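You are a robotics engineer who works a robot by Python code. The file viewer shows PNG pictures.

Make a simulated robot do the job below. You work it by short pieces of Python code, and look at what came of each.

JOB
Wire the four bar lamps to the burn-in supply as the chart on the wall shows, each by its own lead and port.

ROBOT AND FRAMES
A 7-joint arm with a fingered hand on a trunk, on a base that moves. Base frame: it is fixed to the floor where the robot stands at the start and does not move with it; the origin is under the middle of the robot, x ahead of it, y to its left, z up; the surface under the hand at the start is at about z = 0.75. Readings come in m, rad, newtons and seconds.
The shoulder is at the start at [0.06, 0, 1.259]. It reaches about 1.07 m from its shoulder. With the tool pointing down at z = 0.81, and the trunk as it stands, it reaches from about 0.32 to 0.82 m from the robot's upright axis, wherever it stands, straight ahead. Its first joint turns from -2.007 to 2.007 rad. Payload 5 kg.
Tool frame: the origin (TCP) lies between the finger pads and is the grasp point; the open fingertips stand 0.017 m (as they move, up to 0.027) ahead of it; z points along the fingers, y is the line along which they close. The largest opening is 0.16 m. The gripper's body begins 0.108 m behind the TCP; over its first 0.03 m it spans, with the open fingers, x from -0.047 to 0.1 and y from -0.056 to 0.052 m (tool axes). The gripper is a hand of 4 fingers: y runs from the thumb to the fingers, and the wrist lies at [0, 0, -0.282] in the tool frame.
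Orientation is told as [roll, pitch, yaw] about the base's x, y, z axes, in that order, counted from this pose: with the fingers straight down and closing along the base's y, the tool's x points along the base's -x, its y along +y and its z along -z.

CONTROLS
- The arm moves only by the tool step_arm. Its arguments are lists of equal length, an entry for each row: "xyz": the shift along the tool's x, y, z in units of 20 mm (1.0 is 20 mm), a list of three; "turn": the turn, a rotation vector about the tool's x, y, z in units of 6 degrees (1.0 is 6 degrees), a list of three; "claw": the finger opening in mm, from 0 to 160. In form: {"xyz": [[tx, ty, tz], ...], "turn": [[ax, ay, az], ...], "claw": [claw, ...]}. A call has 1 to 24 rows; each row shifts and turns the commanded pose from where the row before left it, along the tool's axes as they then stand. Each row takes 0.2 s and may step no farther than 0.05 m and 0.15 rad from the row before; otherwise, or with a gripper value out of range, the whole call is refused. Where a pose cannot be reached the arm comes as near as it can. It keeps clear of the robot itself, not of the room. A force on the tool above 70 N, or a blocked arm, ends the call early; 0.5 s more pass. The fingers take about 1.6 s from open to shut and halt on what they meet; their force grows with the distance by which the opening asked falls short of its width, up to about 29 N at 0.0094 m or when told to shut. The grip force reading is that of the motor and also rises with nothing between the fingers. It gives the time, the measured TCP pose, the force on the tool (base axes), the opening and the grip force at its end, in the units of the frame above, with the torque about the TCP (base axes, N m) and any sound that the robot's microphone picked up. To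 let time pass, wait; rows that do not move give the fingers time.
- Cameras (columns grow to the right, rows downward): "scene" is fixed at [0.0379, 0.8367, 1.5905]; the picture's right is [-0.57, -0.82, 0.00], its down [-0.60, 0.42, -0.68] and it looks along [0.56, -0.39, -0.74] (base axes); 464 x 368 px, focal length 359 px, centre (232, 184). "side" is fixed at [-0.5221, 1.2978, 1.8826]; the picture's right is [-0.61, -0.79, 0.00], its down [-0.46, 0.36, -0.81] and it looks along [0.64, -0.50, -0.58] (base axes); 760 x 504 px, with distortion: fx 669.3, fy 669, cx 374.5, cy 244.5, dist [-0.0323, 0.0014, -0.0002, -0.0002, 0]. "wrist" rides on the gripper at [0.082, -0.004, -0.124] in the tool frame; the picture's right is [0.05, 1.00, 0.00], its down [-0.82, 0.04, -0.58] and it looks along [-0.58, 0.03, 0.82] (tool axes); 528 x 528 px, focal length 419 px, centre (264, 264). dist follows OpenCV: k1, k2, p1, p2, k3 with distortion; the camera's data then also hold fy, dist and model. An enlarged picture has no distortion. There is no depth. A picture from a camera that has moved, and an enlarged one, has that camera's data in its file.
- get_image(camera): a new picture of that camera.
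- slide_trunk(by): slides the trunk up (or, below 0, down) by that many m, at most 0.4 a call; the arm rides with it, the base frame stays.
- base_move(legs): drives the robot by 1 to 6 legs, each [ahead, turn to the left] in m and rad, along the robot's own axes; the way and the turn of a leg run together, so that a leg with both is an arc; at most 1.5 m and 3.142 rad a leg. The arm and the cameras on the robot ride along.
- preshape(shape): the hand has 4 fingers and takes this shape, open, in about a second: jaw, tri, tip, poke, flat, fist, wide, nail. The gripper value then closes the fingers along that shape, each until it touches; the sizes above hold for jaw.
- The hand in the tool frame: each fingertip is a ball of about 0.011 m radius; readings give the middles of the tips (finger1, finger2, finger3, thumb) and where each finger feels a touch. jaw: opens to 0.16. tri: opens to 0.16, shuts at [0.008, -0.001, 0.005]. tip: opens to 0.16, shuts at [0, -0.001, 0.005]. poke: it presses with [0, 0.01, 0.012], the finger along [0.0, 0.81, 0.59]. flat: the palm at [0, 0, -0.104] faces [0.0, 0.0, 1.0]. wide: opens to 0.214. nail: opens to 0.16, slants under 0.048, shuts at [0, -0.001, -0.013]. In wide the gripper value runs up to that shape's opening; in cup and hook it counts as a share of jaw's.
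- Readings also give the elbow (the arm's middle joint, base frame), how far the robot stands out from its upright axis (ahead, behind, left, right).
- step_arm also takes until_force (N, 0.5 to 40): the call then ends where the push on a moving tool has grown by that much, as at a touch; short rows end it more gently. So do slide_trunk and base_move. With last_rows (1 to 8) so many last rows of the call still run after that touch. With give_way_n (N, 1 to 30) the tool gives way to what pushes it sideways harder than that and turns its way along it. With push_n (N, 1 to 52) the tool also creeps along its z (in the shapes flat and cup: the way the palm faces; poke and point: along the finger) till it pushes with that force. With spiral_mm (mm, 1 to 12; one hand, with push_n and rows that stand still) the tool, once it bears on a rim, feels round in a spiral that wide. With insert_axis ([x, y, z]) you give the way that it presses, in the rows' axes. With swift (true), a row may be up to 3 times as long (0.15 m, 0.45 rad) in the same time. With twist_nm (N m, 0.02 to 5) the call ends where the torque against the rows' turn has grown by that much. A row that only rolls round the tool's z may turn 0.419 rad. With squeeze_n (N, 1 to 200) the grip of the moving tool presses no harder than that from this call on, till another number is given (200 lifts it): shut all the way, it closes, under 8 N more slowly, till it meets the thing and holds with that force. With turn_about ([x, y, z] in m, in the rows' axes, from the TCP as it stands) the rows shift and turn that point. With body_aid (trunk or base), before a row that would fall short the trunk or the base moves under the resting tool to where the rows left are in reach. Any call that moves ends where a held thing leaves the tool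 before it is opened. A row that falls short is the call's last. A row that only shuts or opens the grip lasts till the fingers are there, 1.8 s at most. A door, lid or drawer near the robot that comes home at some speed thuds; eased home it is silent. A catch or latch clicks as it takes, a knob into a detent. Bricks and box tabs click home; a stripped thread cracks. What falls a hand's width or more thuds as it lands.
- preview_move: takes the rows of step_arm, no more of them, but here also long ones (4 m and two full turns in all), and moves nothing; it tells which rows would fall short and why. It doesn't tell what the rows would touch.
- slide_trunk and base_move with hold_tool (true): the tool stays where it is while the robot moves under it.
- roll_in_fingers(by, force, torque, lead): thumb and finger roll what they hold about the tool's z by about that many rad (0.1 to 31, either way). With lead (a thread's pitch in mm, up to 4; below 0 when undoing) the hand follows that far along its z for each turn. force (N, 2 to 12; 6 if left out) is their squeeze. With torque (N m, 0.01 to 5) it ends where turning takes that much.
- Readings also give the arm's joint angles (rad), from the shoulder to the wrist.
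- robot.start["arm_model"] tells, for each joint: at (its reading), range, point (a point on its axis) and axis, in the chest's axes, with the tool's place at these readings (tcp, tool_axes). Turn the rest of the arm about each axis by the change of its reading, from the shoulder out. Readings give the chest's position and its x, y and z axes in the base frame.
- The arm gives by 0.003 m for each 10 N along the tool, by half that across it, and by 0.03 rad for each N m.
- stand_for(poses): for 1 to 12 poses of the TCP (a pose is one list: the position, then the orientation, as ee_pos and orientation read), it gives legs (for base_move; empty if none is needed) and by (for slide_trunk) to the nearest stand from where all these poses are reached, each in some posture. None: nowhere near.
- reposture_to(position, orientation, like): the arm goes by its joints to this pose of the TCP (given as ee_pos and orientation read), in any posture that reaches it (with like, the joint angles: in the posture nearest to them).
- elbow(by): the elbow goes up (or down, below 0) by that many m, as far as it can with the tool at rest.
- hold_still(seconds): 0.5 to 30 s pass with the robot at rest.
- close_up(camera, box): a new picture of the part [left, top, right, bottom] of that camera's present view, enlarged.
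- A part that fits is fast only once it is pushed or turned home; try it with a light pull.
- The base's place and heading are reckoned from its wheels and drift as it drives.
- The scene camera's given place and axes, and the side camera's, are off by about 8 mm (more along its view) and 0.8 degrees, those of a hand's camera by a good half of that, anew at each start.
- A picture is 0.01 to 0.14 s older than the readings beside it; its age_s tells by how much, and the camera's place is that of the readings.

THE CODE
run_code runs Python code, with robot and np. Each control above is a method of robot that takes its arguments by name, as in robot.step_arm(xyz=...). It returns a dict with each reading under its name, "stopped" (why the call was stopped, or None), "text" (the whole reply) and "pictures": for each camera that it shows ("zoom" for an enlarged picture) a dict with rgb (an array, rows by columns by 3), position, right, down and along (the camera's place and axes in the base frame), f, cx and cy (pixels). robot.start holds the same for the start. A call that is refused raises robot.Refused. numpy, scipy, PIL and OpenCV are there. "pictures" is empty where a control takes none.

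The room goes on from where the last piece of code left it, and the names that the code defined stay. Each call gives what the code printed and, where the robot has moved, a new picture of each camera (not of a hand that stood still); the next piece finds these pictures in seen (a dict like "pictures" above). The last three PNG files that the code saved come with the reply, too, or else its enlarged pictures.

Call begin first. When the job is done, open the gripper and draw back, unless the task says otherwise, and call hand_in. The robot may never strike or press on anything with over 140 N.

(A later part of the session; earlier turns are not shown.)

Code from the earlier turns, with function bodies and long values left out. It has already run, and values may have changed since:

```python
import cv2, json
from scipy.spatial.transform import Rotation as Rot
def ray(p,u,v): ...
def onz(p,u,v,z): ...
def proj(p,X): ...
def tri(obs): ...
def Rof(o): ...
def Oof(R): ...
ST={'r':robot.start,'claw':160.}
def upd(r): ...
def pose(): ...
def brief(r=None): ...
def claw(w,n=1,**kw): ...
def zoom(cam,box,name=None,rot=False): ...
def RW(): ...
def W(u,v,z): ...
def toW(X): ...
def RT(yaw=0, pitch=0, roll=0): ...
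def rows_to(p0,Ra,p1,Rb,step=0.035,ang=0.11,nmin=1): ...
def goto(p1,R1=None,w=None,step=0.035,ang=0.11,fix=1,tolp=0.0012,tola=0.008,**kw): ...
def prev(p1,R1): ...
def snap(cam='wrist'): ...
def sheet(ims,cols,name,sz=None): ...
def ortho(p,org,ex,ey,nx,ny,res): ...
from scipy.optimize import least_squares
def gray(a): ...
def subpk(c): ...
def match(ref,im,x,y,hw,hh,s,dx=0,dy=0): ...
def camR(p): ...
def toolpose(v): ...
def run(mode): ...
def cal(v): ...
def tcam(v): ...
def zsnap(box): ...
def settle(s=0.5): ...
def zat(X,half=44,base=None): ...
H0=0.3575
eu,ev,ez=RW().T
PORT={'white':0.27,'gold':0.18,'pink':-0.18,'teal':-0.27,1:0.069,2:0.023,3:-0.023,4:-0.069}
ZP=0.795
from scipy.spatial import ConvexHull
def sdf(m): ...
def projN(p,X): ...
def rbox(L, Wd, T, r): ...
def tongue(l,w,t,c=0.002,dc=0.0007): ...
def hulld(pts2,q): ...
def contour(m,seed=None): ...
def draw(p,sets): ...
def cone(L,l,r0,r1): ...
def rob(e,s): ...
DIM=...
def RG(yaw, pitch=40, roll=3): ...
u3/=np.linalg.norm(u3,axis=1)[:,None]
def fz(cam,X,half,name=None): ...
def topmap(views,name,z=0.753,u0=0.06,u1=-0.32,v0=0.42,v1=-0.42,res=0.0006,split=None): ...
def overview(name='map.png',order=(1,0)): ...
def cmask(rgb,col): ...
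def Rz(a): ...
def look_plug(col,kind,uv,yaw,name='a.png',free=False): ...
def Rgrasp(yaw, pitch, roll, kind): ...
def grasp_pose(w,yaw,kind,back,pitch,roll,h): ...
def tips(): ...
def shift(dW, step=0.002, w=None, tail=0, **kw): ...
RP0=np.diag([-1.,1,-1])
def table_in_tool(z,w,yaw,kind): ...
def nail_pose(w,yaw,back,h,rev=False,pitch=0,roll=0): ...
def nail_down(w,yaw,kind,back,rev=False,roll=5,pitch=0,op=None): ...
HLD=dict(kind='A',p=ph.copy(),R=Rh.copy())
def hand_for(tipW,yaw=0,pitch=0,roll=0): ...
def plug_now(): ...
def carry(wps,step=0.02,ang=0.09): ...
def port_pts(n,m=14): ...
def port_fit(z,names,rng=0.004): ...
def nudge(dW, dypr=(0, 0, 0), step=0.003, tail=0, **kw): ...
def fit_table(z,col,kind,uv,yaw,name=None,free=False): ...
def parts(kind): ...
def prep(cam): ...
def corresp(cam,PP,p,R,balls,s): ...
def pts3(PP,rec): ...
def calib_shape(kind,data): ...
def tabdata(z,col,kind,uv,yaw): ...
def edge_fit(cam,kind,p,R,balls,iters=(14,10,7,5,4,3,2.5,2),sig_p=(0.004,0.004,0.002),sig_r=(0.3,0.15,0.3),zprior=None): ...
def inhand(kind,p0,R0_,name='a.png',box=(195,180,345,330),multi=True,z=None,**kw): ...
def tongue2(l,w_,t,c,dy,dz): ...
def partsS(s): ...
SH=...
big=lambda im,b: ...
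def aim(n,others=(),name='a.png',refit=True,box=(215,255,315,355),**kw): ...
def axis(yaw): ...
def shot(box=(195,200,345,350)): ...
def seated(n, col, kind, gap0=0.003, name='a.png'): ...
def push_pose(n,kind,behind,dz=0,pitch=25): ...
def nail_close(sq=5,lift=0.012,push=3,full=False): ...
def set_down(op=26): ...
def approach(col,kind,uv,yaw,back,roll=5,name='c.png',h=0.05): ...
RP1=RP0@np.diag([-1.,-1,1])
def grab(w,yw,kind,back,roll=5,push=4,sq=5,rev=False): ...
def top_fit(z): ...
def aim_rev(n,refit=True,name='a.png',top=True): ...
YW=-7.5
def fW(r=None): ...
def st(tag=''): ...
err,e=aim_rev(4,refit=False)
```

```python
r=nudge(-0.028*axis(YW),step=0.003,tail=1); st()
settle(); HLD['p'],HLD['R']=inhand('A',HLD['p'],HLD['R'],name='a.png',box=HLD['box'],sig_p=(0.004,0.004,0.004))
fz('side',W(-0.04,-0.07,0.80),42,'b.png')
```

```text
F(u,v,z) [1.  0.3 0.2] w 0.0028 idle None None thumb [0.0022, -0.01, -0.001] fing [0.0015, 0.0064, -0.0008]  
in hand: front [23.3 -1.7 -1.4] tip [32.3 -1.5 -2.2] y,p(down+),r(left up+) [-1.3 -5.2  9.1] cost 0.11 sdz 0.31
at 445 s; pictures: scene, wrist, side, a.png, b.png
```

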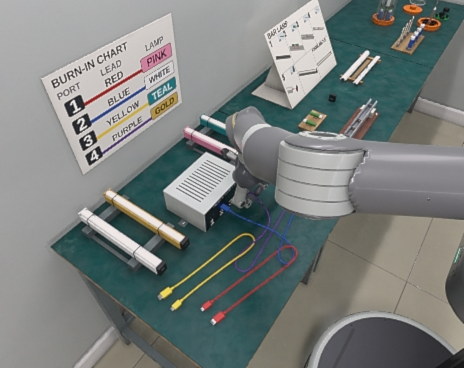

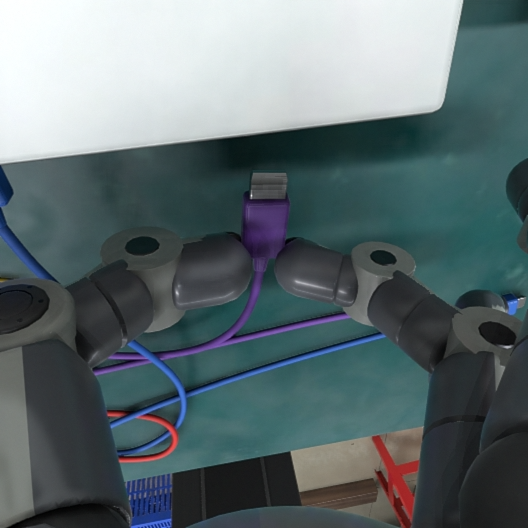

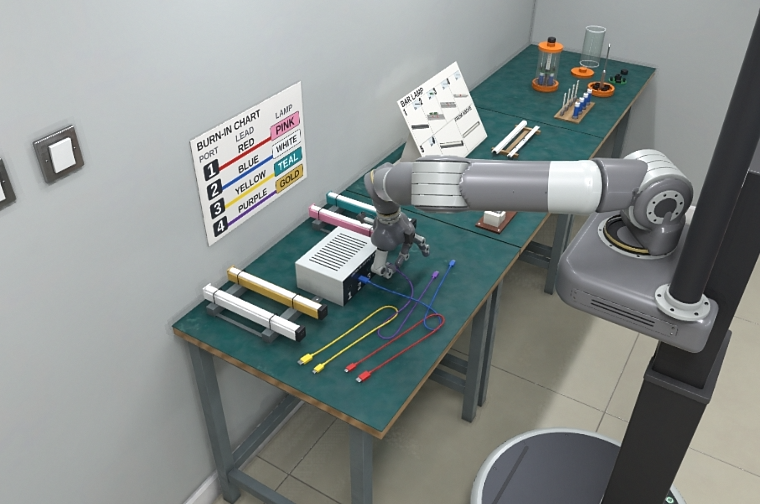

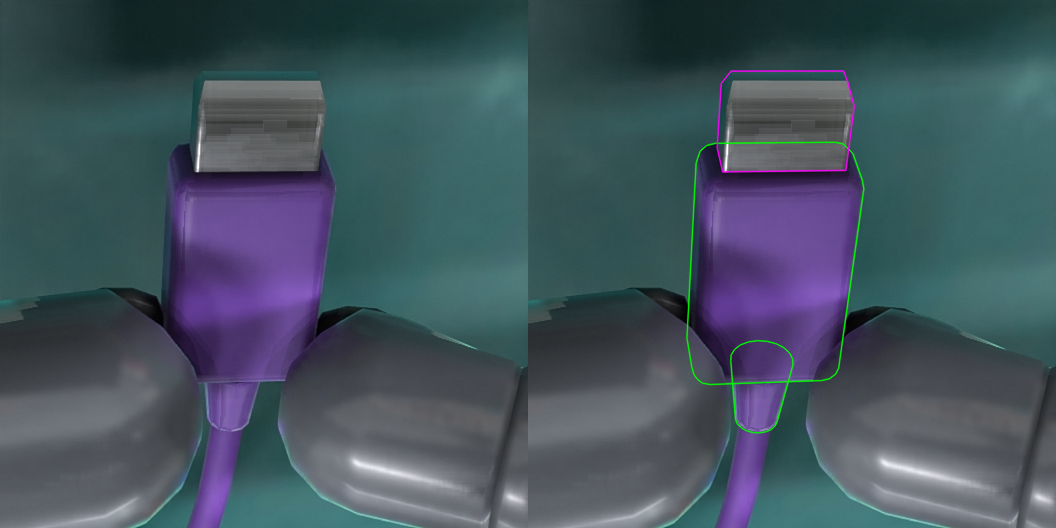

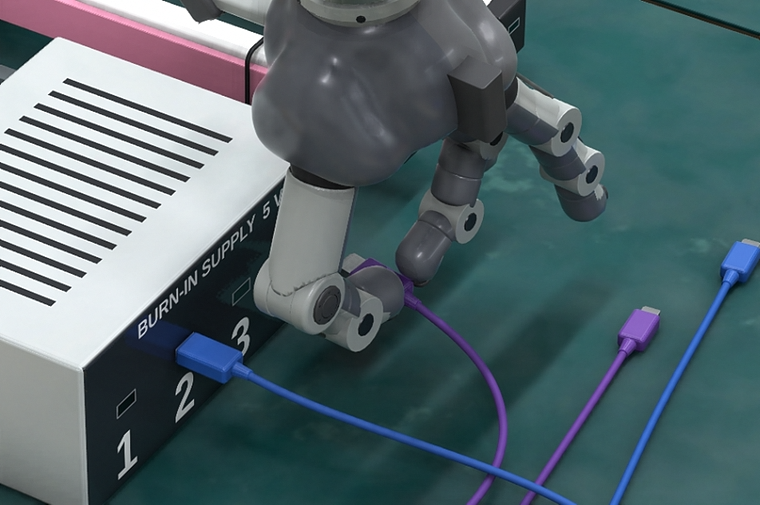

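```python
ok=carry([((-0.045,-0.098,0.78),-20)],step=0.012)
p,R=pose(); r=goto(p-[0,0,0.008],RG(-200,0,8),fix=0,step=0.01)
r=shift([0,0,-0.012],0.003); r=shift([0,0,-0.016],0.001,until_force=2); brief()
r=claw(26,3); r=shift([0,0,0.03],0.008)
w,yw,_=look_plug('purple','A',(-0.053,-0.095),-22,'b.png')
def nail_close(sq=5,lift=0.012,push=4,push2=9,full=True):
    r=claw(ST['claw'],3,push_n=push)
    r=claw(0,3,push_n=push,squeeze_n=sq); brief()
    r=claw(0,3,push_n=push2); brief()
    r=claw(0,8,push_n=push2,squeeze_n=200); brief()
    r=shift([0,0,0.006],0.002,tail=1); r=shift([0,0,lift],0.003,tail=2); brief()
    return r
grab(w,yw,'A',0.020,rev=True)
```

```text
(array([-0.0462, -0.098 ,  0.7796]), array([-19.7422,   0.3199,   0.1137])) F [0.4, 0.1, -0.7] w 0.0028 29.6 [-0.607  1.515 -1.044  1.503  0.909  1.251  0.775]
t 449.5 stop stopped in row 6: the force on the tool changed by as much as was asked; the commanded pose now lies on the row's line, as far along as the tool got p [0.5525, 0.3573, 0.7572] o [0.145, -0.002, -3.135] F [0.4, 0.0, 1.3] T [-0.01, 0.0, -0.02] w 0.0027 gf 28.4
    touch : [None, [0.0022, 0.0053, -0.0011], None, [0.0011, -0.011, -0.0015]]
    joints allow a turn about the tool's z of : [2.269, -5.236]
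    stopped in row 6 : the force on the tool changed by as much as was asked; the commanded pose now lies on the row's line, as far along as the tool got
purple A front at [-0.0542 -0.0992  0.7544] yaw -26.5 tilt [0.     0.0001] inliers 218 / 272
t 459.4 stop None p [0.5557, 0.3563, 0.7509] o [0.09, 0.006, 3.043] F [0.1, -0.7, 1.5] T [0.03, -0.02, -0.02] w 0.0242 gf 0.1
    mean force : [-0.07, -0.96, 1.71]
    touch : [None, None, None, [0.0001, -0.0258, -0.0027]]
plug in tool before closing [21.5486 -2.6078 -4.1119]
in hand: front [21.2 -3.2 -4.7] tip [30.2 -3.1 -4.7] y,p(down+),r(left up+) [-0.2  0.3  5. ] cost 0.10 sdz 0.27
t 461.9 stop None p [0.5551, 0.3568, 0.751] o [0.089, 0.008, 3.044] F [-0.2, 0.2, 3.0] T [0.0, -0.02, -0.03] w 0.0113 gf 5.2
    mean force : [0.14, 0.34, 2.24]
    touch : [None, [0.0003, 0.0064, -0.0087], None, [0.0001, -0.0128, -0.0078]]
    joints allow a turn about the tool's z of : [2.269, -5.411]
t 462.9 stop None p [0.5552, 0.3567, 0.7506] o [0.096, 0.009, 3.042] F [-2.0, 0.7, 10.8] T [-0.21, 0.07, 0.02] w 0.0114 gf 5.1
    mean force : [-0.64, -0.08, 7.67]
    touch : [[0.0303, 0.1026, 0.0107], [-0.0004, 0.0072, -0.0084], [-0.0302, 0.1017, 0.0097], [-0.0002, -0.0148, -0.0059]]
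    joints allow a turn about the tool's z of : [2.269, -5.411]
t 464.7 stop None p [0.5559, 0.3563, 0.7496] o [0.089, 0.002, 3.04] F [-0.8, 0.1, 9.1] T [0.11, 0.0, -0.01] w 0.0117 gf 4.6
    mean force : [-0.8, 0.16, 8.55]
    touch : [None, [0.0004, 0.0063, -0.0099], None, [-0.001, -0.0135, -0.0071]]
    joints allow a turn about the tool's z of : [2.269, -5.411]
t 467.3 stop None p [0.5544, 0.3558, 0.7634] o [0.092, 0.001, 3.042] F [0.1, 0.2, -0.3] T [0.02, 0.03, 0.01] w 0.0068 gf 17.9
    mean force : [-0.01, -0.13, -0.35]
    touch : [None, [0.0022, 0.0061, -0.0022], None, [0.0019, -0.01, -0.0035]]
    joints allow a turn about the tool's z of : [2.269, -5.411]
in hand: front [22.6 -1.9 -3.7] tip [31.6 -1.8 -4.2] y,p(down+),r(left up+) [-0.8 -3.2 10. ] cost 0.23 sdz 0.39
at 467 s; pictures: scene, wrist, side, b.png, t.png, a.png
```

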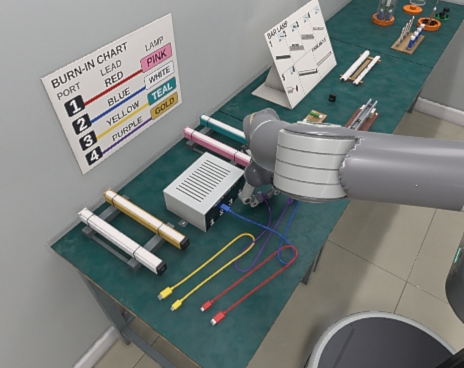

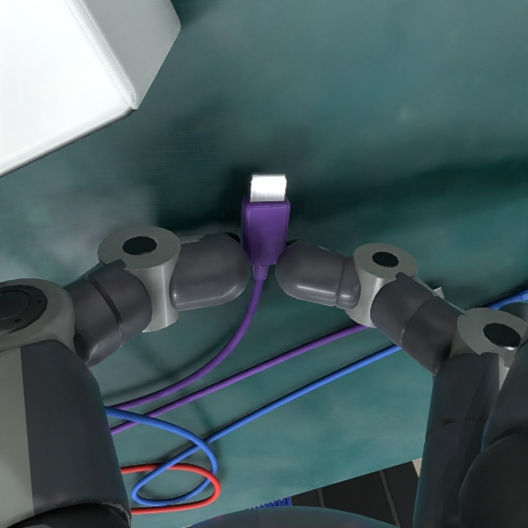

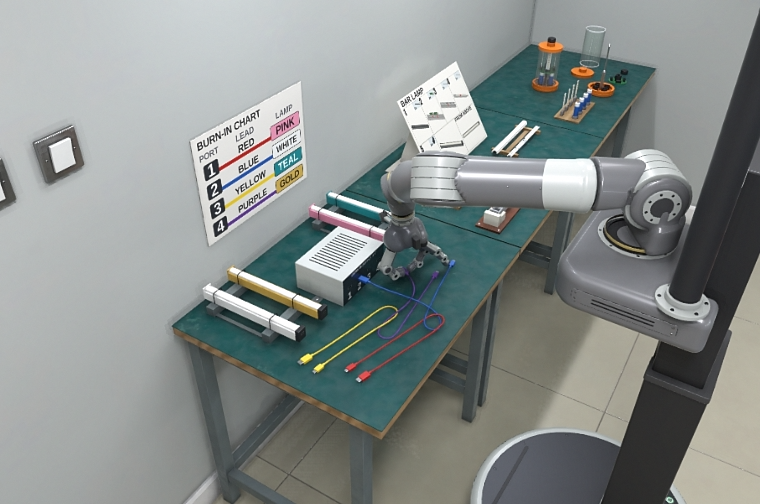

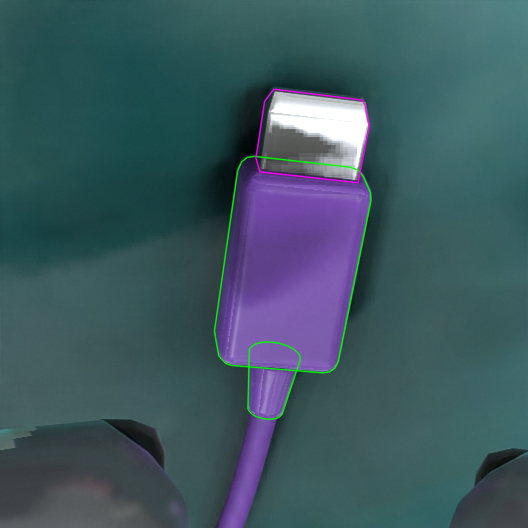

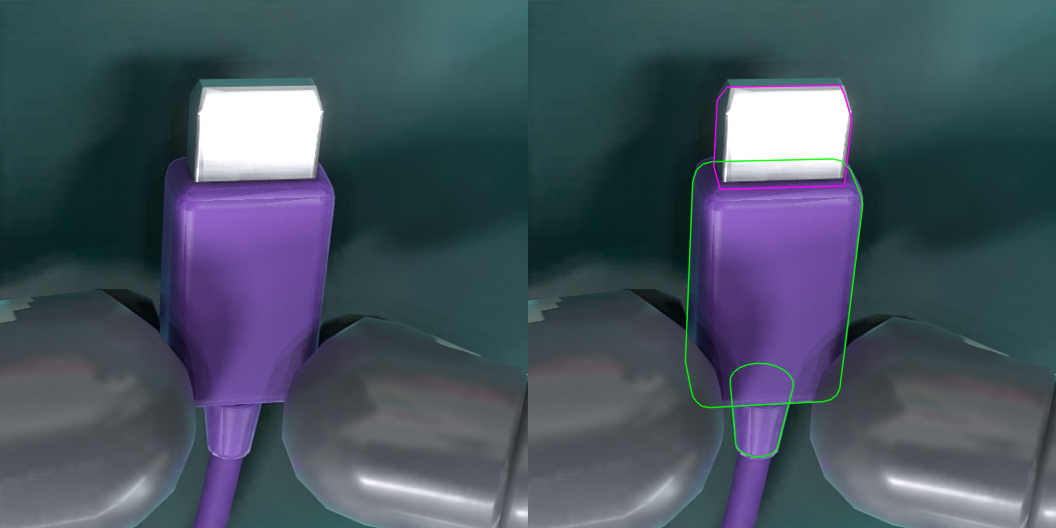

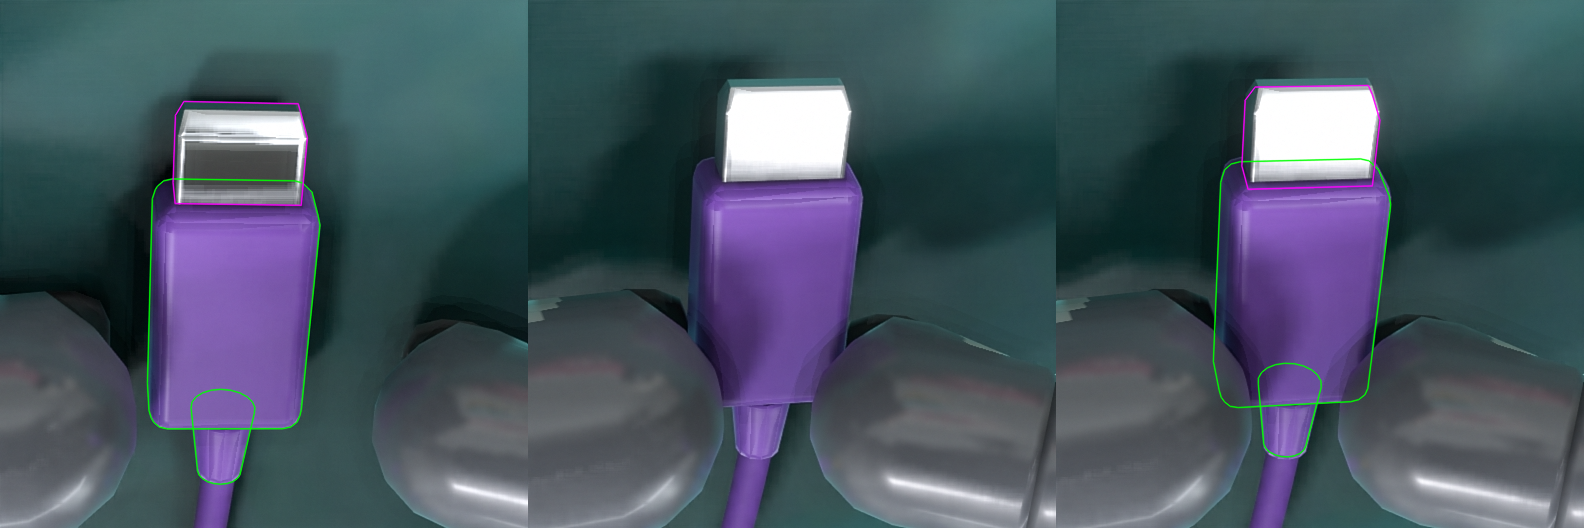

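```python
def corresp(cam,PP,p,R,balls,s):
    img=prep(cam); N=img.shape[0]; P2={k:projN(cam,X@R.T+p) for k,X in PP.items()}
    rear=(R.T@(cam['position']-p))[0]<-0.012; rec=[]
    for k,X in PP.items():
        q=P2[k]; hv=ConvexHull(q).vertices
        for a,b in zip(hv,np.roll(hv,-1)):
            d=q[b]-q[a]; L=np.linalg.norm(d)
            if L<2 or (k=='K' and abs(X[a,0]-X[b,0])<0.004): continue
            n=np.array([d[1],-d[0]])/L; m=max(1,int(L/3))
            for t in (np.arange(m)+0.5)/m: rec.append(('BKT'.index(k),a,b,t,*n,*(q[a]+d*t)))
    rec=np.array(rec); ks=rec[:,0]; q=rec[:,6:8]
    ok=(q.min(1)>s+3)&(q.max(1)<N-s-3)
    for c,r in balls: ok&=hulld(projN(cam,c+r*u3),q)>s*0.5+2
    dB,dK,dT=[hulld(P2[k],q) for k in 'BKT']
    if rear: ok&=~((ks==0)&(dK<5))&~((ks==2)&(dB<3))&~((ks==1)&(dB<3))
    else: ok&=~((ks==0)&(dT<3))&~((ks==1)&(dB<3))   # from the front the tongue's root edge shows on the body
    rec=rec[ok]; NN=rec[:,4:6]; q=rec[:,6:8]
    ts=np.arange(-s-1.5,s+1.51,0.25); S_=q[:,None]+NN[:,None]*ts[None,:,None]-0.5
    pr=cv2.remap(img,S_[...,0].astype(np.float32),S_[...,1].astype(np.float32),cv2.INTER_CUBIC)
    g=np.linalg.norm(pr[:,8:]-pr[:,:-8],axis=2); tt=ts[4:-4]
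    pk=np.zeros_like(g,bool); pk[:,1:-1]=(g[:,1:-1]>=g[:,:-2])&(g[:,1:-1]>g[:,2:])
    sc=pk*np.log1p(np.clip(g-2.5,0,25))*np.exp(-(tt/(1.3*s))**2)
    gi=np.argmax(sc,1); ii=np.arange(len(g)); gm=g[ii,gi]*pk[ii,gi]
    return rec,q+NN*tt[gi][:,None],np.clip((gm-2)/5,0,1)
def inhand(kind,p0,R0_,name='a.png',box=None,multi=True,z=None,**kw):
    box=box or HLD.get('box',(195,180,345,330))
    z=tcam(z if z is not None else zsnap(box)); prep(z); ft=np.array(ST['r']['fingertips'])
    balls=[(ft[1],0.0112),(ft[3],0.0132),(ft[1]+[0,-0.002,0.007],0.0055),(ft[3]+[0,0.003,0.008],0.006),(ft[1]+[0,0.012,-0.002],0.011),(ft[3]+[0,-0.012,-0.002],0.013)]
    res_=[]
    for dr in ((0,-10,10) if multi else (0,)):
        for dx in ((0,-0.002,0.002) if multi else (0,)):
            res_.append(edge_fit(z,kind,np.array(p0)+[dx,0,0],R0_@Rot.from_euler('x',dr,degrees=True).as_matrix(),balls,**kw))
    p,R=min(res_,key=lambda t:t[3])[:2]
    rayd=(p-z['position'])/np.linalg.norm(p-z['position']); kw2=dict(kw); kw2.update(iters=(4,3,2.5,2),sig_p=(0.004,0.004,0.004))
    for dp in (-3,0,3):
        for dd in (-0.002,0,0.002):
            c0=p+R@[-0.013,0,0]; Rn=R@Rot.from_euler('y',dp,degrees=True).as_matrix()
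            res_.append(edge_fit(z,kind,c0+dd*rayd+Rn@[0.013,0,0],Rn,balls,**kw2))
    p,R,im,c,sd=min(res_,key=lambda t:t[3])
    ang=Rot.from_matrix(HLD.get('RP',RP0).T@R).as_euler('ZYX',degrees=True); tip=p+R@[DIM[kind]['tl'],0,0]
    print('in hand: front',np.round(p*1000,1),'tip',np.round(tip*1000,1),'y,p(down+),r(left up+)',np.round(ang,1),'cost %.2f'%c)
    if name: sheet([z['rgb'],im],2,name)
    ST['im']=im
    return p,R
r=claw(0,8,squeeze_n=200); brief()
HLD['p'],HLD['R']=inhand('A',HLD['p'],HLD['R'],name='b.png')
ok=carry([((-0.04,-0.085,0.79),-15),((-0.028,-0.066,0.796),-7.5)],step=0.012)
err,e=aim_rev(4,top=False)
```

```text
t 469.0 stop None p [0.5544, 0.3558, 0.7633] o [0.092, 0.001, 3.042] F [-0.6, 1.0, -0.9] T [0.0, 0.03, 0.05] w 0.0059 gf 29.1
    mean force : [-0.15, -0.07, -0.07]
    touch : [None, [0.0027, 0.0055, -0.001], None, [0.0021, -0.0106, -0.0021]]
    joints allow a turn about the tool's z of : [2.269, -5.411]
in hand: front [22.8 -1.9 -2.5] tip [31.8 -1.8 -2.5] y,p(down+),r(left up+) [-0.7 -0.1  9.9] cost 0.12
(array([-0.0386, -0.0861,  0.7907]), array([-15.2313,  -0.086 ,  -0.2552])) F [0.0, -0.6, -0.2] w 0.0059 29.2 [-0.675  1.473 -1.023  1.593  0.997  1.087  0.745]
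(array([-0.0259, -0.0648,  0.7948]), array([-7.4401, -0.3118,  0.034 ])) F [0.1, -0.6, -0.1] w 0.0059 29.5 [-0.693  1.445 -1.004  1.593  0.993  1.047  0.649]
in hand: front [22.5 -1.9 -1.9] tip [31.5 -1.8 -1.8] y,p(down+),r(left up+) [-0.7  0.4  9.8] cost 0.14
TIP rel. port (mm) [-27.4   4.2  -1.1] by readings alone [-27.4   4.2  -1.1] ypr [-7.7  0.2  0. ]
at 471 s; pictures: scene, wrist, side, b.png, a.png
```

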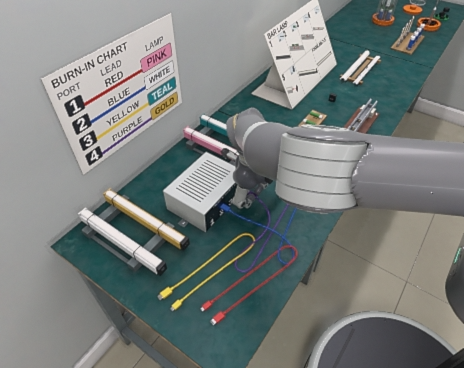

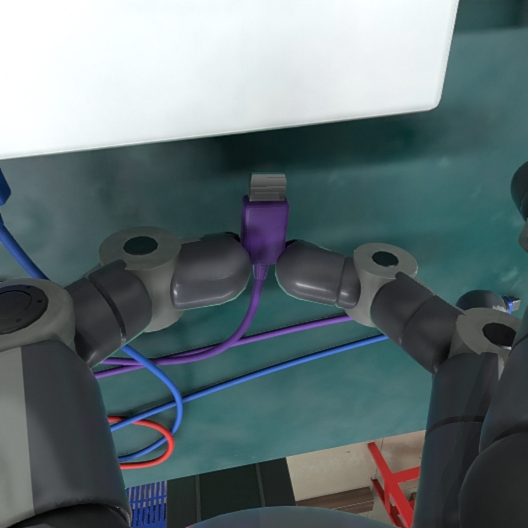

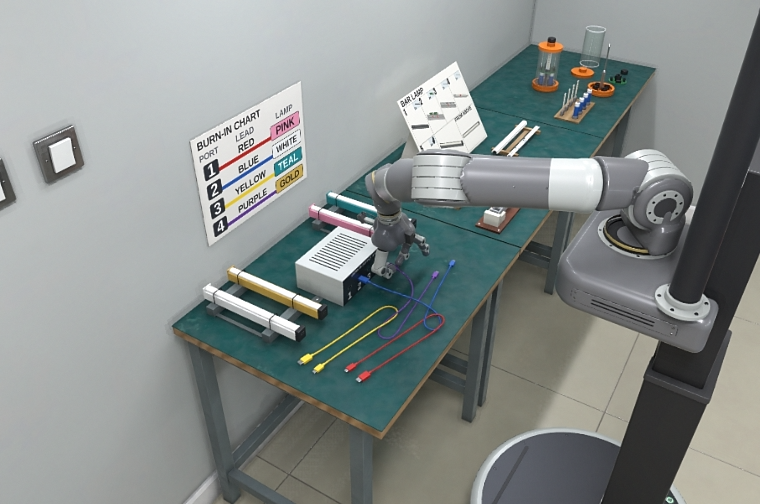

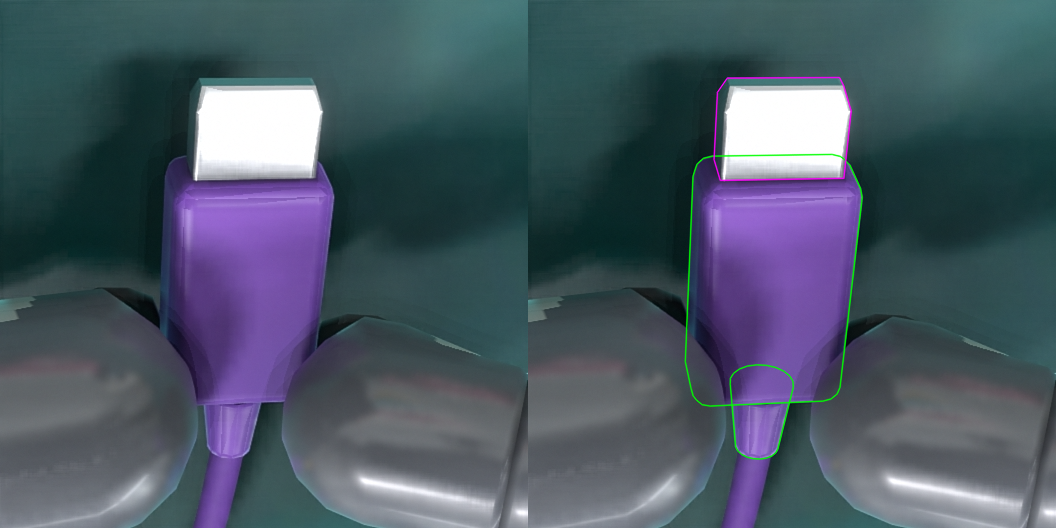

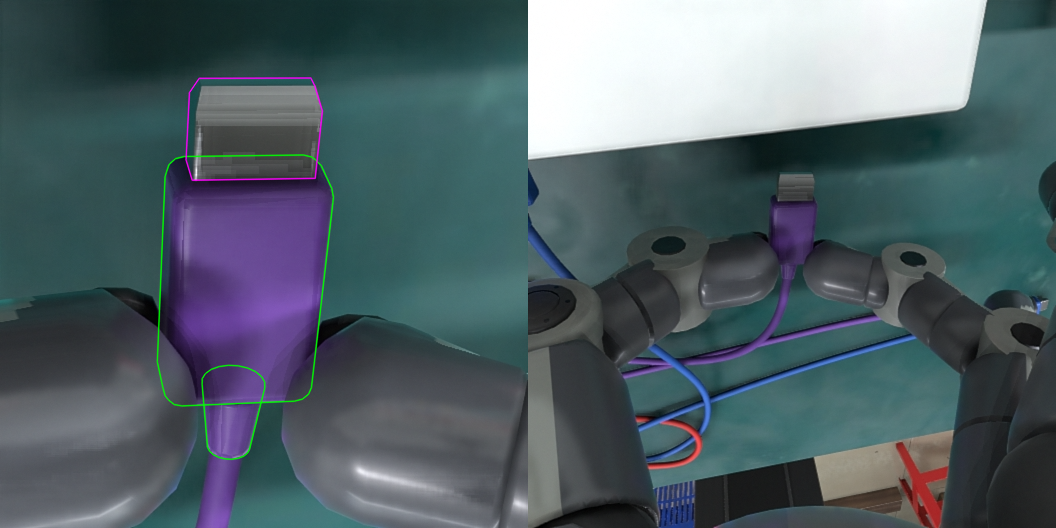

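```python
HLD['p']=np.array([0.0227,-0.0019,-0.0022]); YW=-9
def lineup(aimf,n,YW,dist=0.004,pitch=0,tol=0.0004,it=5,dz=0,**kw):
    for i in range(it):
        err,e=aimf(n,refit=False,**kw)
        ax=axis(YW); want=np.array([err[0],err[0]*ax[1]/ax[0]-0.002*ax[1],dz]); d=want-err
        if abs(err[0]+dist)>0.0015: d=-dist*ax+[0,-0.002*ax[1],dz]-err
        de=np.array([YW,pitch,0])-e
        if abs(d).max()<tol and abs(de).max()<0.7: break
        r=nudge(d,de*(abs(de)>0.4),tail=2)
    return err,e
err,e=aim_rev(4,refit=False,top=False)
r=nudge(-0.0055*axis(YW)-err,np.array([YW,0,0])-e,tail=2); st()
err,e=lineup(aim_rev,4,YW); print(tips())
r=nudge(0.005*axis(YW),step=0.0005,until_force=3); st()
err,e=aim_rev(4,refit=False); st()
fz('scene',W(-0.01,-0.07,0.80),31,'c.png')
```

```text
TIP rel. port (mm) [-27.    4.2  -0.8] by readings alone [-27.    4.2  -0.8] ypr [-7.7  0.2  0. ]
 F(u,v,z) [0.  0.  0.3] w 0.0062 idle None None thumb [0.0016, -0.0096, -0.0014] fing [0.002, 0.005, -0.0019]  
top_fit 4 slits, shift [-0.6  0.7 -0.5] rot [ 0.0001  0.0002 -0.0007] rms px 0.13
TIP rel. port (mm) [-5.7 -1.   1.2] by readings alone [-6.3 -0.3  0.7] ypr [-8.5  0.3  0.1]
top_fit 5 slits, shift [-0.4  0.3 -0.2] rot [-0.0001  0.0001 -0.0024] rms px 0.17
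TIP rel. port (mm) [-5.   0.7 -0.6] by readings alone [-5.4  1.1 -0.8] ypr [-9.1  0.2  0. ]
top_fit 5 slits, shift [-0.6  0.3  0.1] rot [-0.0001  0.0002 -0.0033] rms px 0.16
TIP rel. port (mm) [-4.8  0.8  0.7] by readings alone [-5.5  1.4  0.8] ypr [-9.1  0.2  0. ]
top_fit 5 slits, shift [-0.7  0.6 -0.3] rot [-0.      0.0002 -0.0035] rms px 0.17
TIP rel. port (mm) [-5.3  1.7  0.5] by readings alone [-6.   2.5  0.2] ypr [-9.1  0.2  0. ]
top_fit 5 slits, shift [-0.3  0.3 -0. ] rot [ 0.      0.0001 -0.0025] rms px 0.17
TIP rel. port (mm) [-4.6  1.  -0.7] by readings alone [-4.9  1.5 -0.7] ypr [-9.1  0.1  0. ]
[[-0.0205 -0.1634  0.8038]
 [-0.0381 -0.0772  0.8066]
 [-0.0794 -0.1536  0.8048]
 [-0.0335 -0.0453  0.8034]]
 F(u,v,z) [-1.6  0.6 -0.4] w 0.0053 idle None None thumb [0.0025, -0.0092, -0.002] fing [0.0019, 0.0067, -0.0015]  
top_fit 5 slits, shift [-0.7  0.2 -0.6] rot [-0.0002  0.0001 -0.0022] rms px 0.14
TIP rel. port (mm) [0.8 0.8 0.2] by readings alone [ 0.1  1.1 -0.3] ypr [-9.1  0.2 -0. ]
 F(u,v,z) [-0.4  0.3 -0.8] w 0.0053 idle None None thumb [0.0025, -0.0092, -0.0025] fing [0.0022, 0.007, -0.0021]
at 483 s; pictures: scene, wrist, side, a.png, c.png
```

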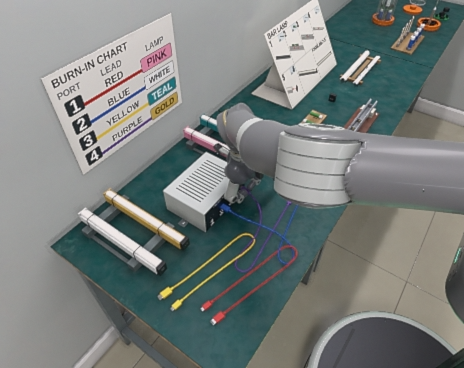

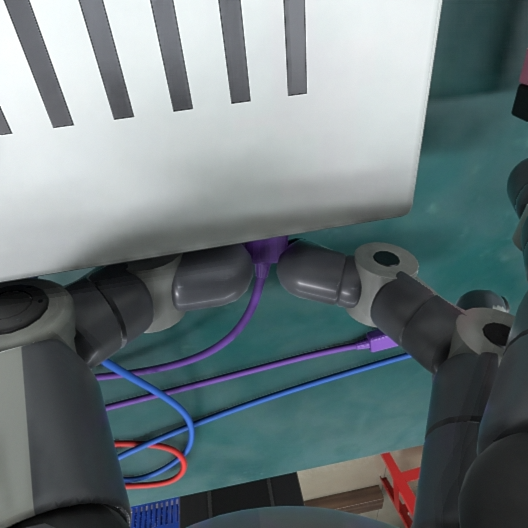

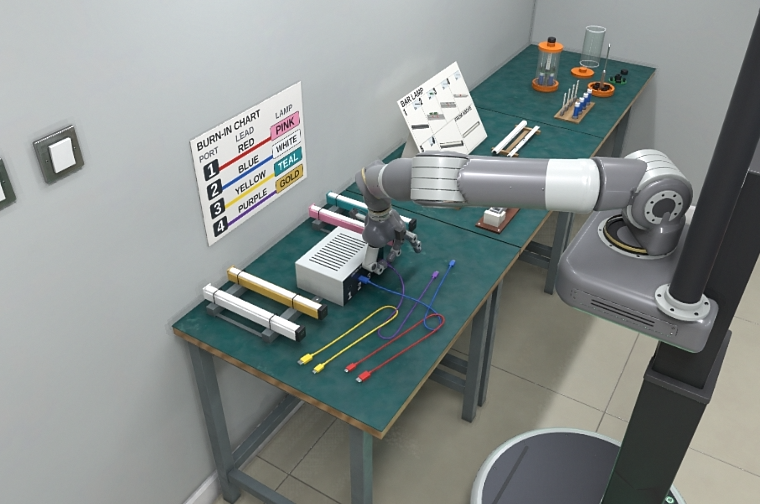

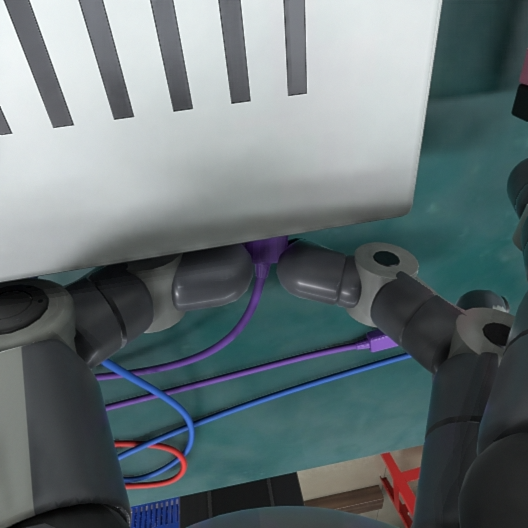

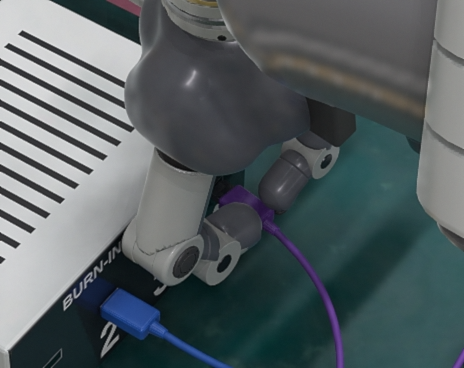

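```python
ims=[shot((215,215,315,315))]
r=nudge([0.001,-0.0007,0],step=0.0005,tail=2); st()
for i in range(5):
    r=nudge(0.0015*axis(YW),step=0.0005,tail=2); st(); ims.append(shot((215,215,315,315)))
    err,e=aim_rev(4,refit=False)
    if np.linalg.norm(fW())>11 or err[0]>0.0055: break
sheet(ims,3,'b.png'); fz('scene',W(-0.01,-0.07,0.80),31,'c.png')
```

```text
F(u,v,z) [-1.   0.9 -0.3] w 0.0053 idle None None thumb [0.0034, -0.0092, -0.002] fing [0.0023, 0.0068, -0.0018]  
 F(u,v,z) [-4.1  1.3  0.5] w 0.0053 idle None None thumb [0.0022, -0.009, -0.0028] fing [0.0025, 0.007, -0.0022]  
top_fit 5 slits, shift [-0.4  0.6  0.1] rot [-0.0002  0.0001 -0.0029] rms px 0.14
TIP rel. port (mm) [ 2.3 -0.2  0.1] by readings alone [1.8 0.5 0.2] ypr [-9.2  0.2  0. ]
 F(u,v,z) [-3.5  0.6 -0.9] w 0.0053 idle None None thumb [0.0021, -0.0089, -0.0016] fing [0.0011, 0.0075, -0.0024]  
top_fit 5 slits, shift [-1.2  0.6 -0.1] rot [-0.0003  0.0002 -0.0023] rms px 0.14
TIP rel. port (mm) [3.1 0.1 0.3] by readings alone [1.9 0.8 0.2] ypr [-9.2  0.2  0.1]
 F(u,v,z) [-8.4  3.5  0.4] w 0.0052 idle None None thumb [0.0028, -0.0102, -0.0018] fing [0.001, 0.007, -0.0018]  
top_fit 5 slits, shift [ 0.2  0.8 -0.6] rot [ 0.     -0.0001 -0.0017] rms px 0.13
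TIP rel. port (mm) [ 4.3 -0.2  0.3] by readings alone [ 4.4  0.7 -0.3] ypr [-9.   0.4  0.1]
 F(u,v,z) [-8.7  3.1  1.7] w 0.0052 idle None None thumb [0.0018, -0.0108, -0.0014] fing [0.0011, 0.0069, -0.0015]  
top_fit 5 slits, shift [-1.3  1.1 -0. ] rot [-0.0001  0.0003 -0.0016] rms px 0.13
TIP rel. port (mm) [ 5.1 -0.1  0. ] by readings alone [ 3.7  1.1 -0. ] ypr [-9.5  0.3  0.2]
 F(u,v,z) [-11.1   3.9   1.2] w 0.0052 idle None None thumb [0.0017, -0.0101, -0.0024] fing [0.0004, 0.0063, -0.0016]  
top_fit 5 slits, shift [-0.9  0.4  0.2] rot [-0.0003  0.0002 -0.0019] rms px 0.12
TIP rel. port (mm) [ 6.7 -0.4 -0.2] by readings alone [5.7 0.1 0.1] ypr [-9.5  0.4  0.2]
at 493 s; pictures: scene, wrist, side, a.png, b.png, c.png
```

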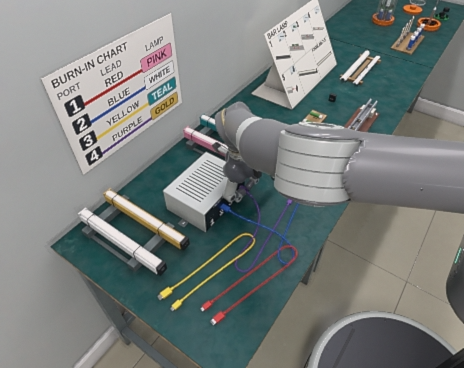

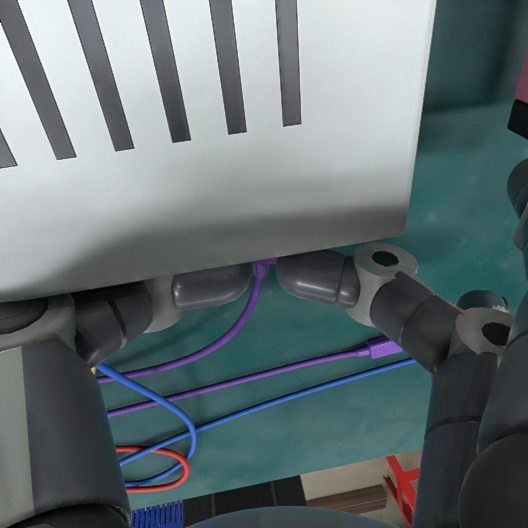

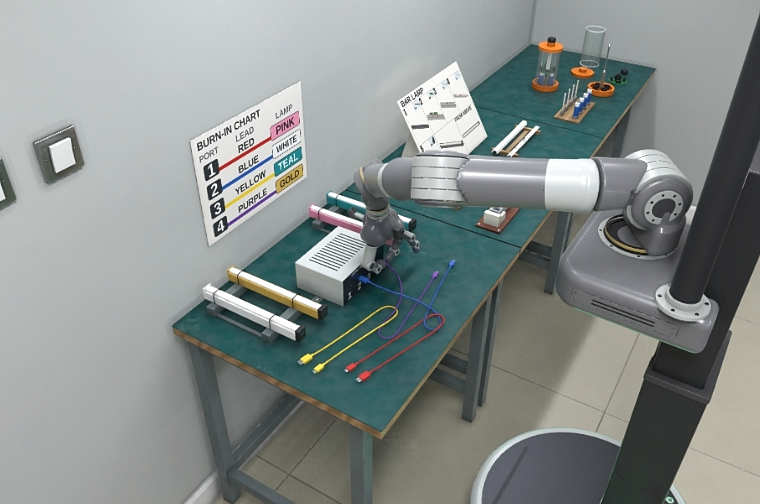

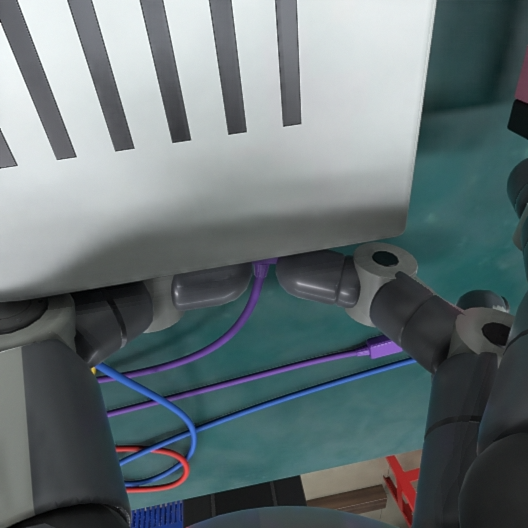

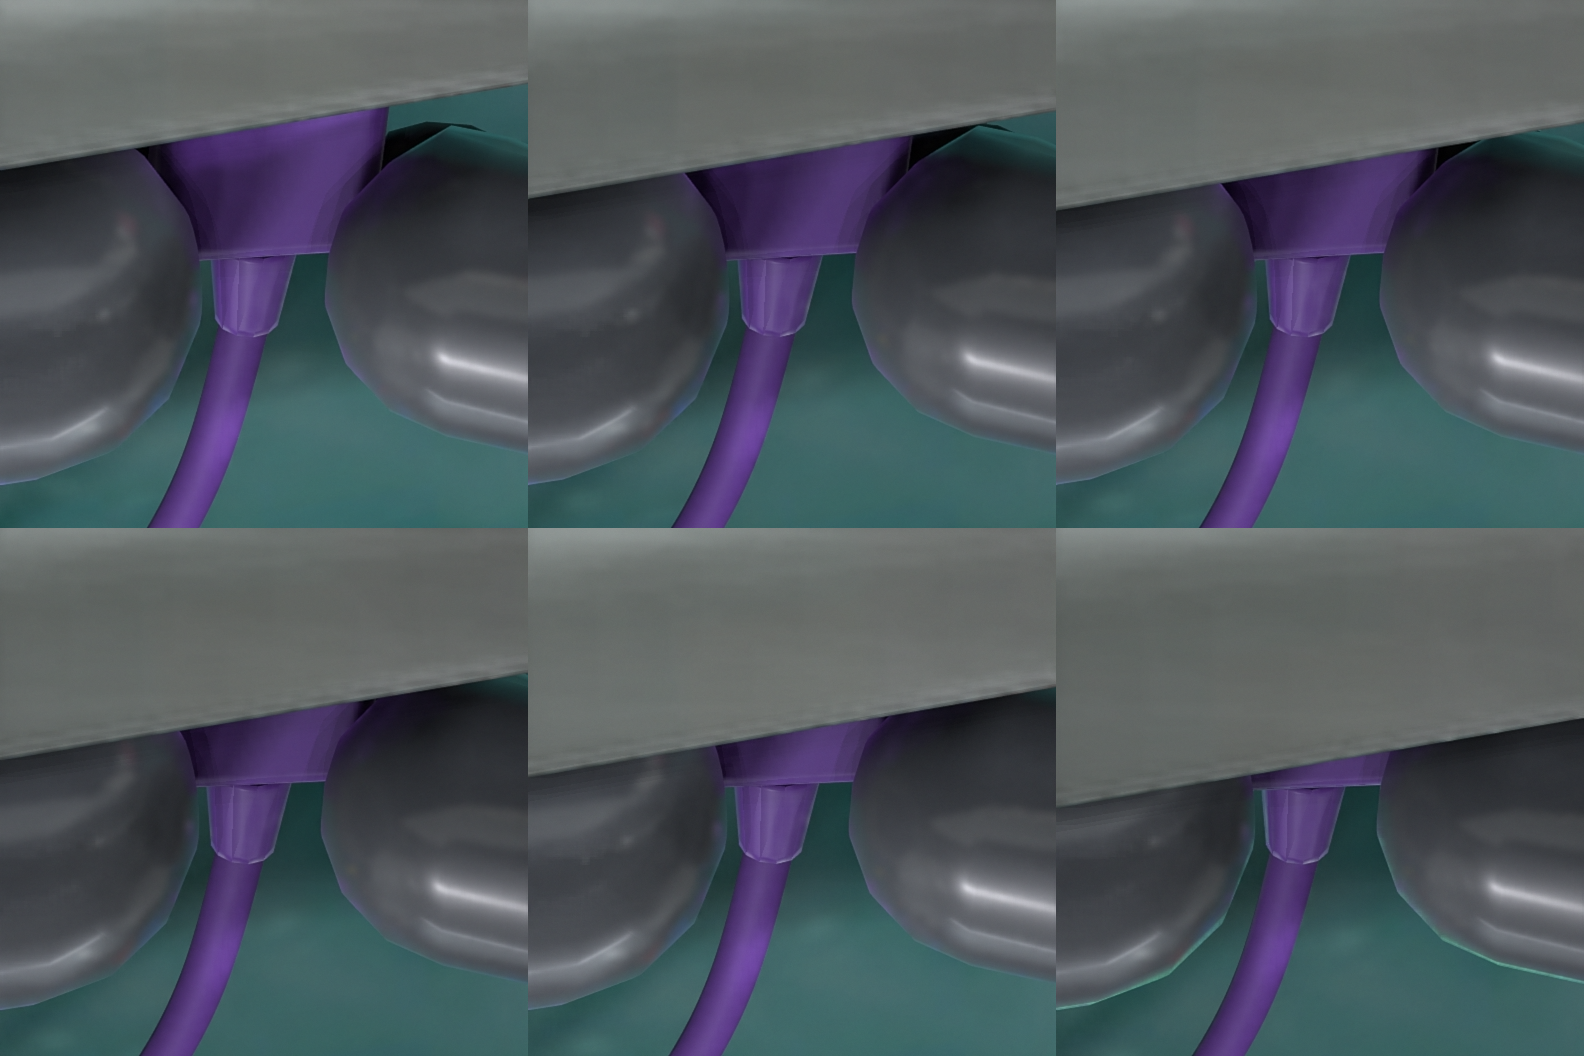

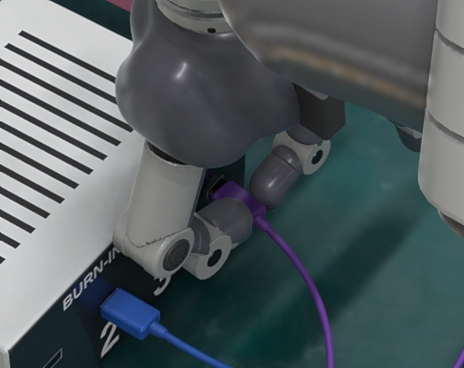

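```python
def unload(YW):
    for i in range(4):
        F=fW()
        if np.linalg.norm(F)<2.5: break
        r=nudge(np.clip(F*0.00038,-0.004,0.004),step=0.001,tail=2); st('unload')
def release(op=22,up=0.03):
    r=claw(op,4); st('open')
    r=shift([-0.002,0,0.006],0.002); r=shift([-0.012,0,up],0.006); st('up')
unload(YW); release()
goto(W(-0.07,-0.07,0.92),RT(-189,0),fix=0)
for y in (-95,0): r=goto(W(-0.07,-0.07,0.92),RT(y,0),fix=0,ang=0.14); assert not r['stopped']
upd(robot.preshape(shape='tip')); claw(40,2)
r=goto(W(-0.04,-0.069,0.845),RG(0,0,0),fix=0); print(r['joint angles'])
gap,d=seated(4,'purple','A')
```

```text
unload F(u,v,z) [-0.7 -0.1 -1.5] w 0.0048 idle None None thumb [0.001, -0.0095, -0.0017] fing [0.0015, 0.0061, -0.0006]  
open F(u,v,z) [-0.8 -0.3 -0.3] w 0.024 idle None None thumb [0.0132, -0.0713, -0.0538] fing None  
up F(u,v,z) [-0.4 -0.1  0. ] w 0.0234 idle None None thumb None fing None  
[-0.068, 1.005, -0.211, 1.573, 0.134, 0.696, -2.087]
port 4 gap 0.2 mm dv,dz [0.5 0. ] yaw,pitch [ 1.8 -0.3] port shift [-0.1  0.6  0.1] score 31
at 512 s; pictures: scene, wrist, side, a.png
```

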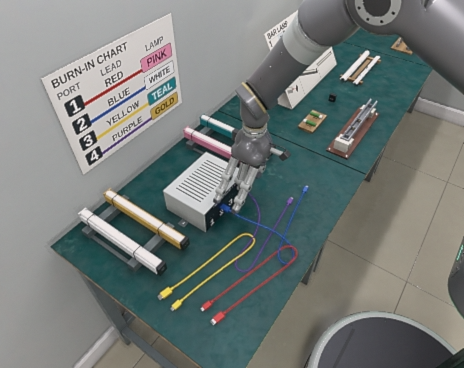

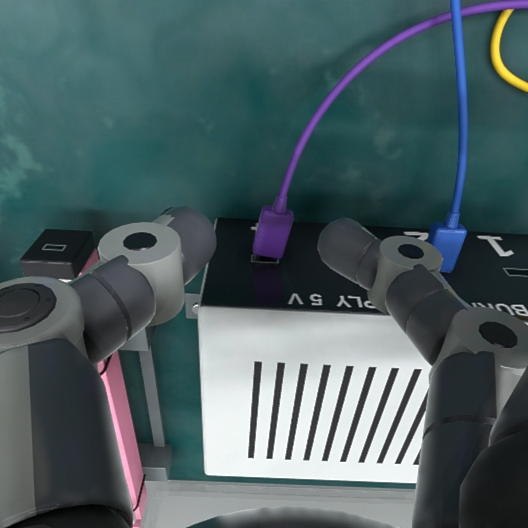

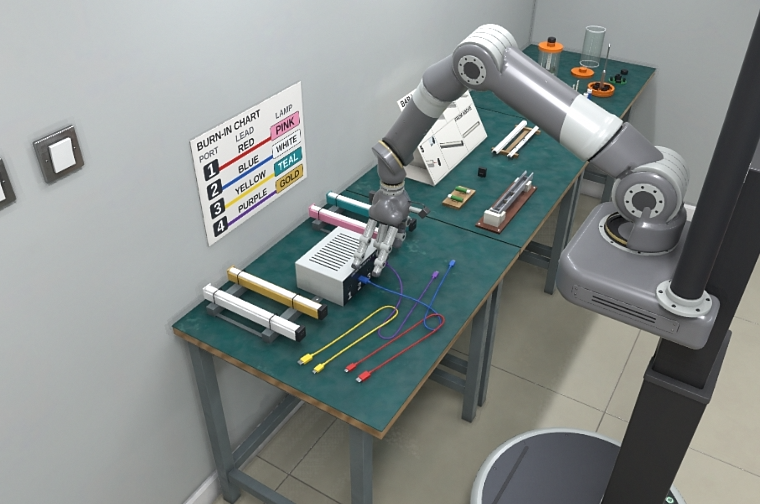

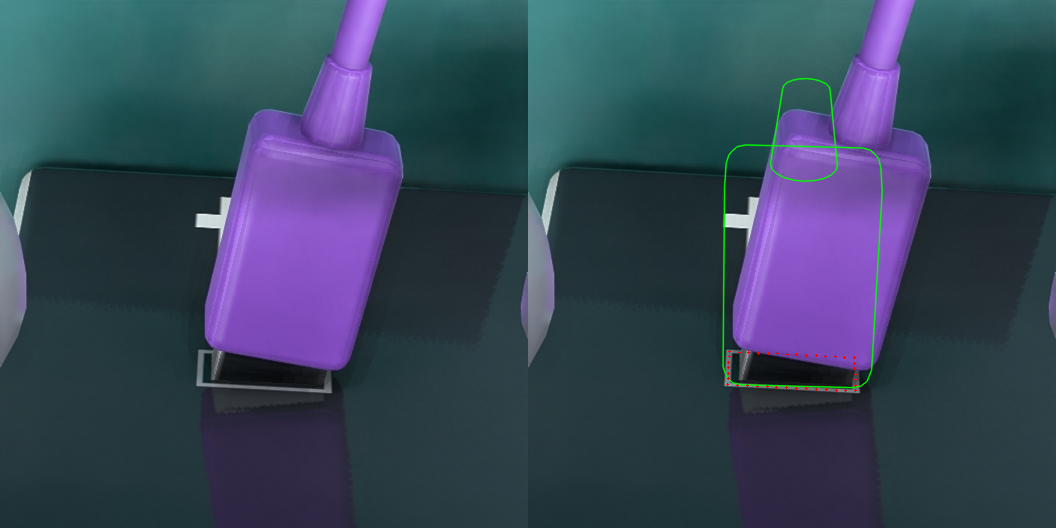

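```python
def seated(n,col,kind,name='a.png',yaws=(0,)):
    settle(); b=cal(snap()); X=W(-0.014,PORT[n],ZP); half=max(44,int(0.028*419/np.linalg.norm(X-b['position']))); z=zat(X,half,b)
    d,s=port_fit(z,[n],rng=0.0025); z['position']=z['position']-RW()@d; prep(z)
    PP=partsS(SH[kind]); best=None
    def PR(x):
        R=Rot.from_euler('ZYX',[H0+x[3],x[4],0]).as_matrix(); return W(0,PORT[n]+x[1],ZP+x[2])+R@[x[0],0,0],R
    for y0 in yaws:
      for g0 in (0.0005,0.0025,0.0045):
        x=np.array([-g0,0,0,np.radians(y0),0.])
        for s_ in (14,9,5,3,2.5):
            p,R=PR(x); rec,tgt,wg=corresp(z,PP,p,R,[],s_); wg=wg*(rec[:,0]<2); X3=pts3(PP,rec)
            def f(y):
                p,R=PR(y); e=((projN(z,X3@R.T+p)-tgt)*rec[:,4:6]).sum(1)
                return np.r_[wg*rob(e,max(0.7,s_/3.5))/max(1.2,s_/3),y[1]/0.0003,y[2]/0.00005,(y[3]-np.radians(y0))/0.08,y[4]/0.015]
            so=least_squares(f,x,x_scale=[.001]*3+[.03]*2); x=so.x
        p,R=PR(x); e=((projN(z,X3@R.T+p)-tgt)*rec[:,4:6]).sum(1); c=-np.sum((wg>0.3)*np.exp(-e**2))
        if best is None or c<best[0]: best=(c,x)
    x=best[1]; p,R=PR(x); im=draw(z,[(PP[k]@R.T+p,(0,255,0)) for k in 'BK'])
    for q in projN(z,port_pts(n)): cv2.circle(im,(int(q[0]),int(q[1])),1,(255,0,0),-1)
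    sheet([z['rgb'],im],2,name); print('port',n,'gap %.1f mm'%(-x[0]*1000),'dv,dz',np.round(x[1:3]*1000,1),'yaw,pitch',np.round(np.degrees(x[3:]),1),'port shift',np.round(d*1000,1),'score %.0f'%s)
    return p,R
def push_setup(n,kind,pp,Rp,pitch=25):
    c=pp+Rp@[-(DIM[kind]['L']+0.015),0,0]; yaw=np.degrees(np.arctan2(Rp[1,0],Rp[0,0])-H0)
    R=RG(1.5+yaw*0.5,pitch,3.0); p=c-R@np.array([0,0,0.005])
    r=goto(p+[0,0,0.035],R,w=16,fix=0,step=0.02); r=goto(p+[0,0,0.015],R,step=0.01)
    r=goto(p,R,step=0.004,fix=2,tolp=0.0009); st('down'); print(tips()); ims=[shot((175,170,355,350))]
    r=claw(5.5,3); st('closed')
    r=shift(0.010*axis(yaw),0.0007,until_force=3); st('touch'); ims.append(shot((175,170,355,350)))
    return ims,yaw
def push_home(n,kind,dv,ims,fmax=17,name='b.png'):
    snapped=False
    for i in range(12):
        step=np.clip(dv,-0.002,0.002); dv-=step
        r=shift([0.0018,step,0],0.0007,tail=2); st(i); ims.append(shot((175,170,355,350))); snapped|=('snap' in str(r.get('heard','')))
        if abs(fW()[0])>fmax or r['stopped']: break
    print('snapped',snapped); sheet(ims[:2]+ims[-4:] if len(ims)>6 else ims,3,name)
pp,Rp=seated(4,'purple','A',yaws=(-9,-6))
ims,yaw=push_setup(4,'A',pp,Rp)
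sheet(ims,2,'b.png')
```

```text
port 4 gap 3.6 mm dv,dz [0.3 0. ] yaw,pitch [-9.2 -1.1] port shift [ 0.   0.6 -0.1] score 31
down F(u,v,z) [ 0.6 -1.   0.4] w 0.0175 idle None None thumb None fing None  
[[-0.0739  0.0606  0.8038]
 [-0.0432 -0.0434  0.7946]
 [-0.0197  0.0596  0.8309]
 [-0.0456 -0.0829  0.794 ]]
closed F(u,v,z) [ 0.2  0.  -0.2] w 0.0066 idle None None thumb None fing None  
touch F(u,v,z) [-1.4 -0.9 -0.6] w 0.0048 idle None None thumb [-0.0069, -0.0058, 0.0073] fing None stop
at 522 s; pictures: scene, wrist, side, a.png, b.png
```

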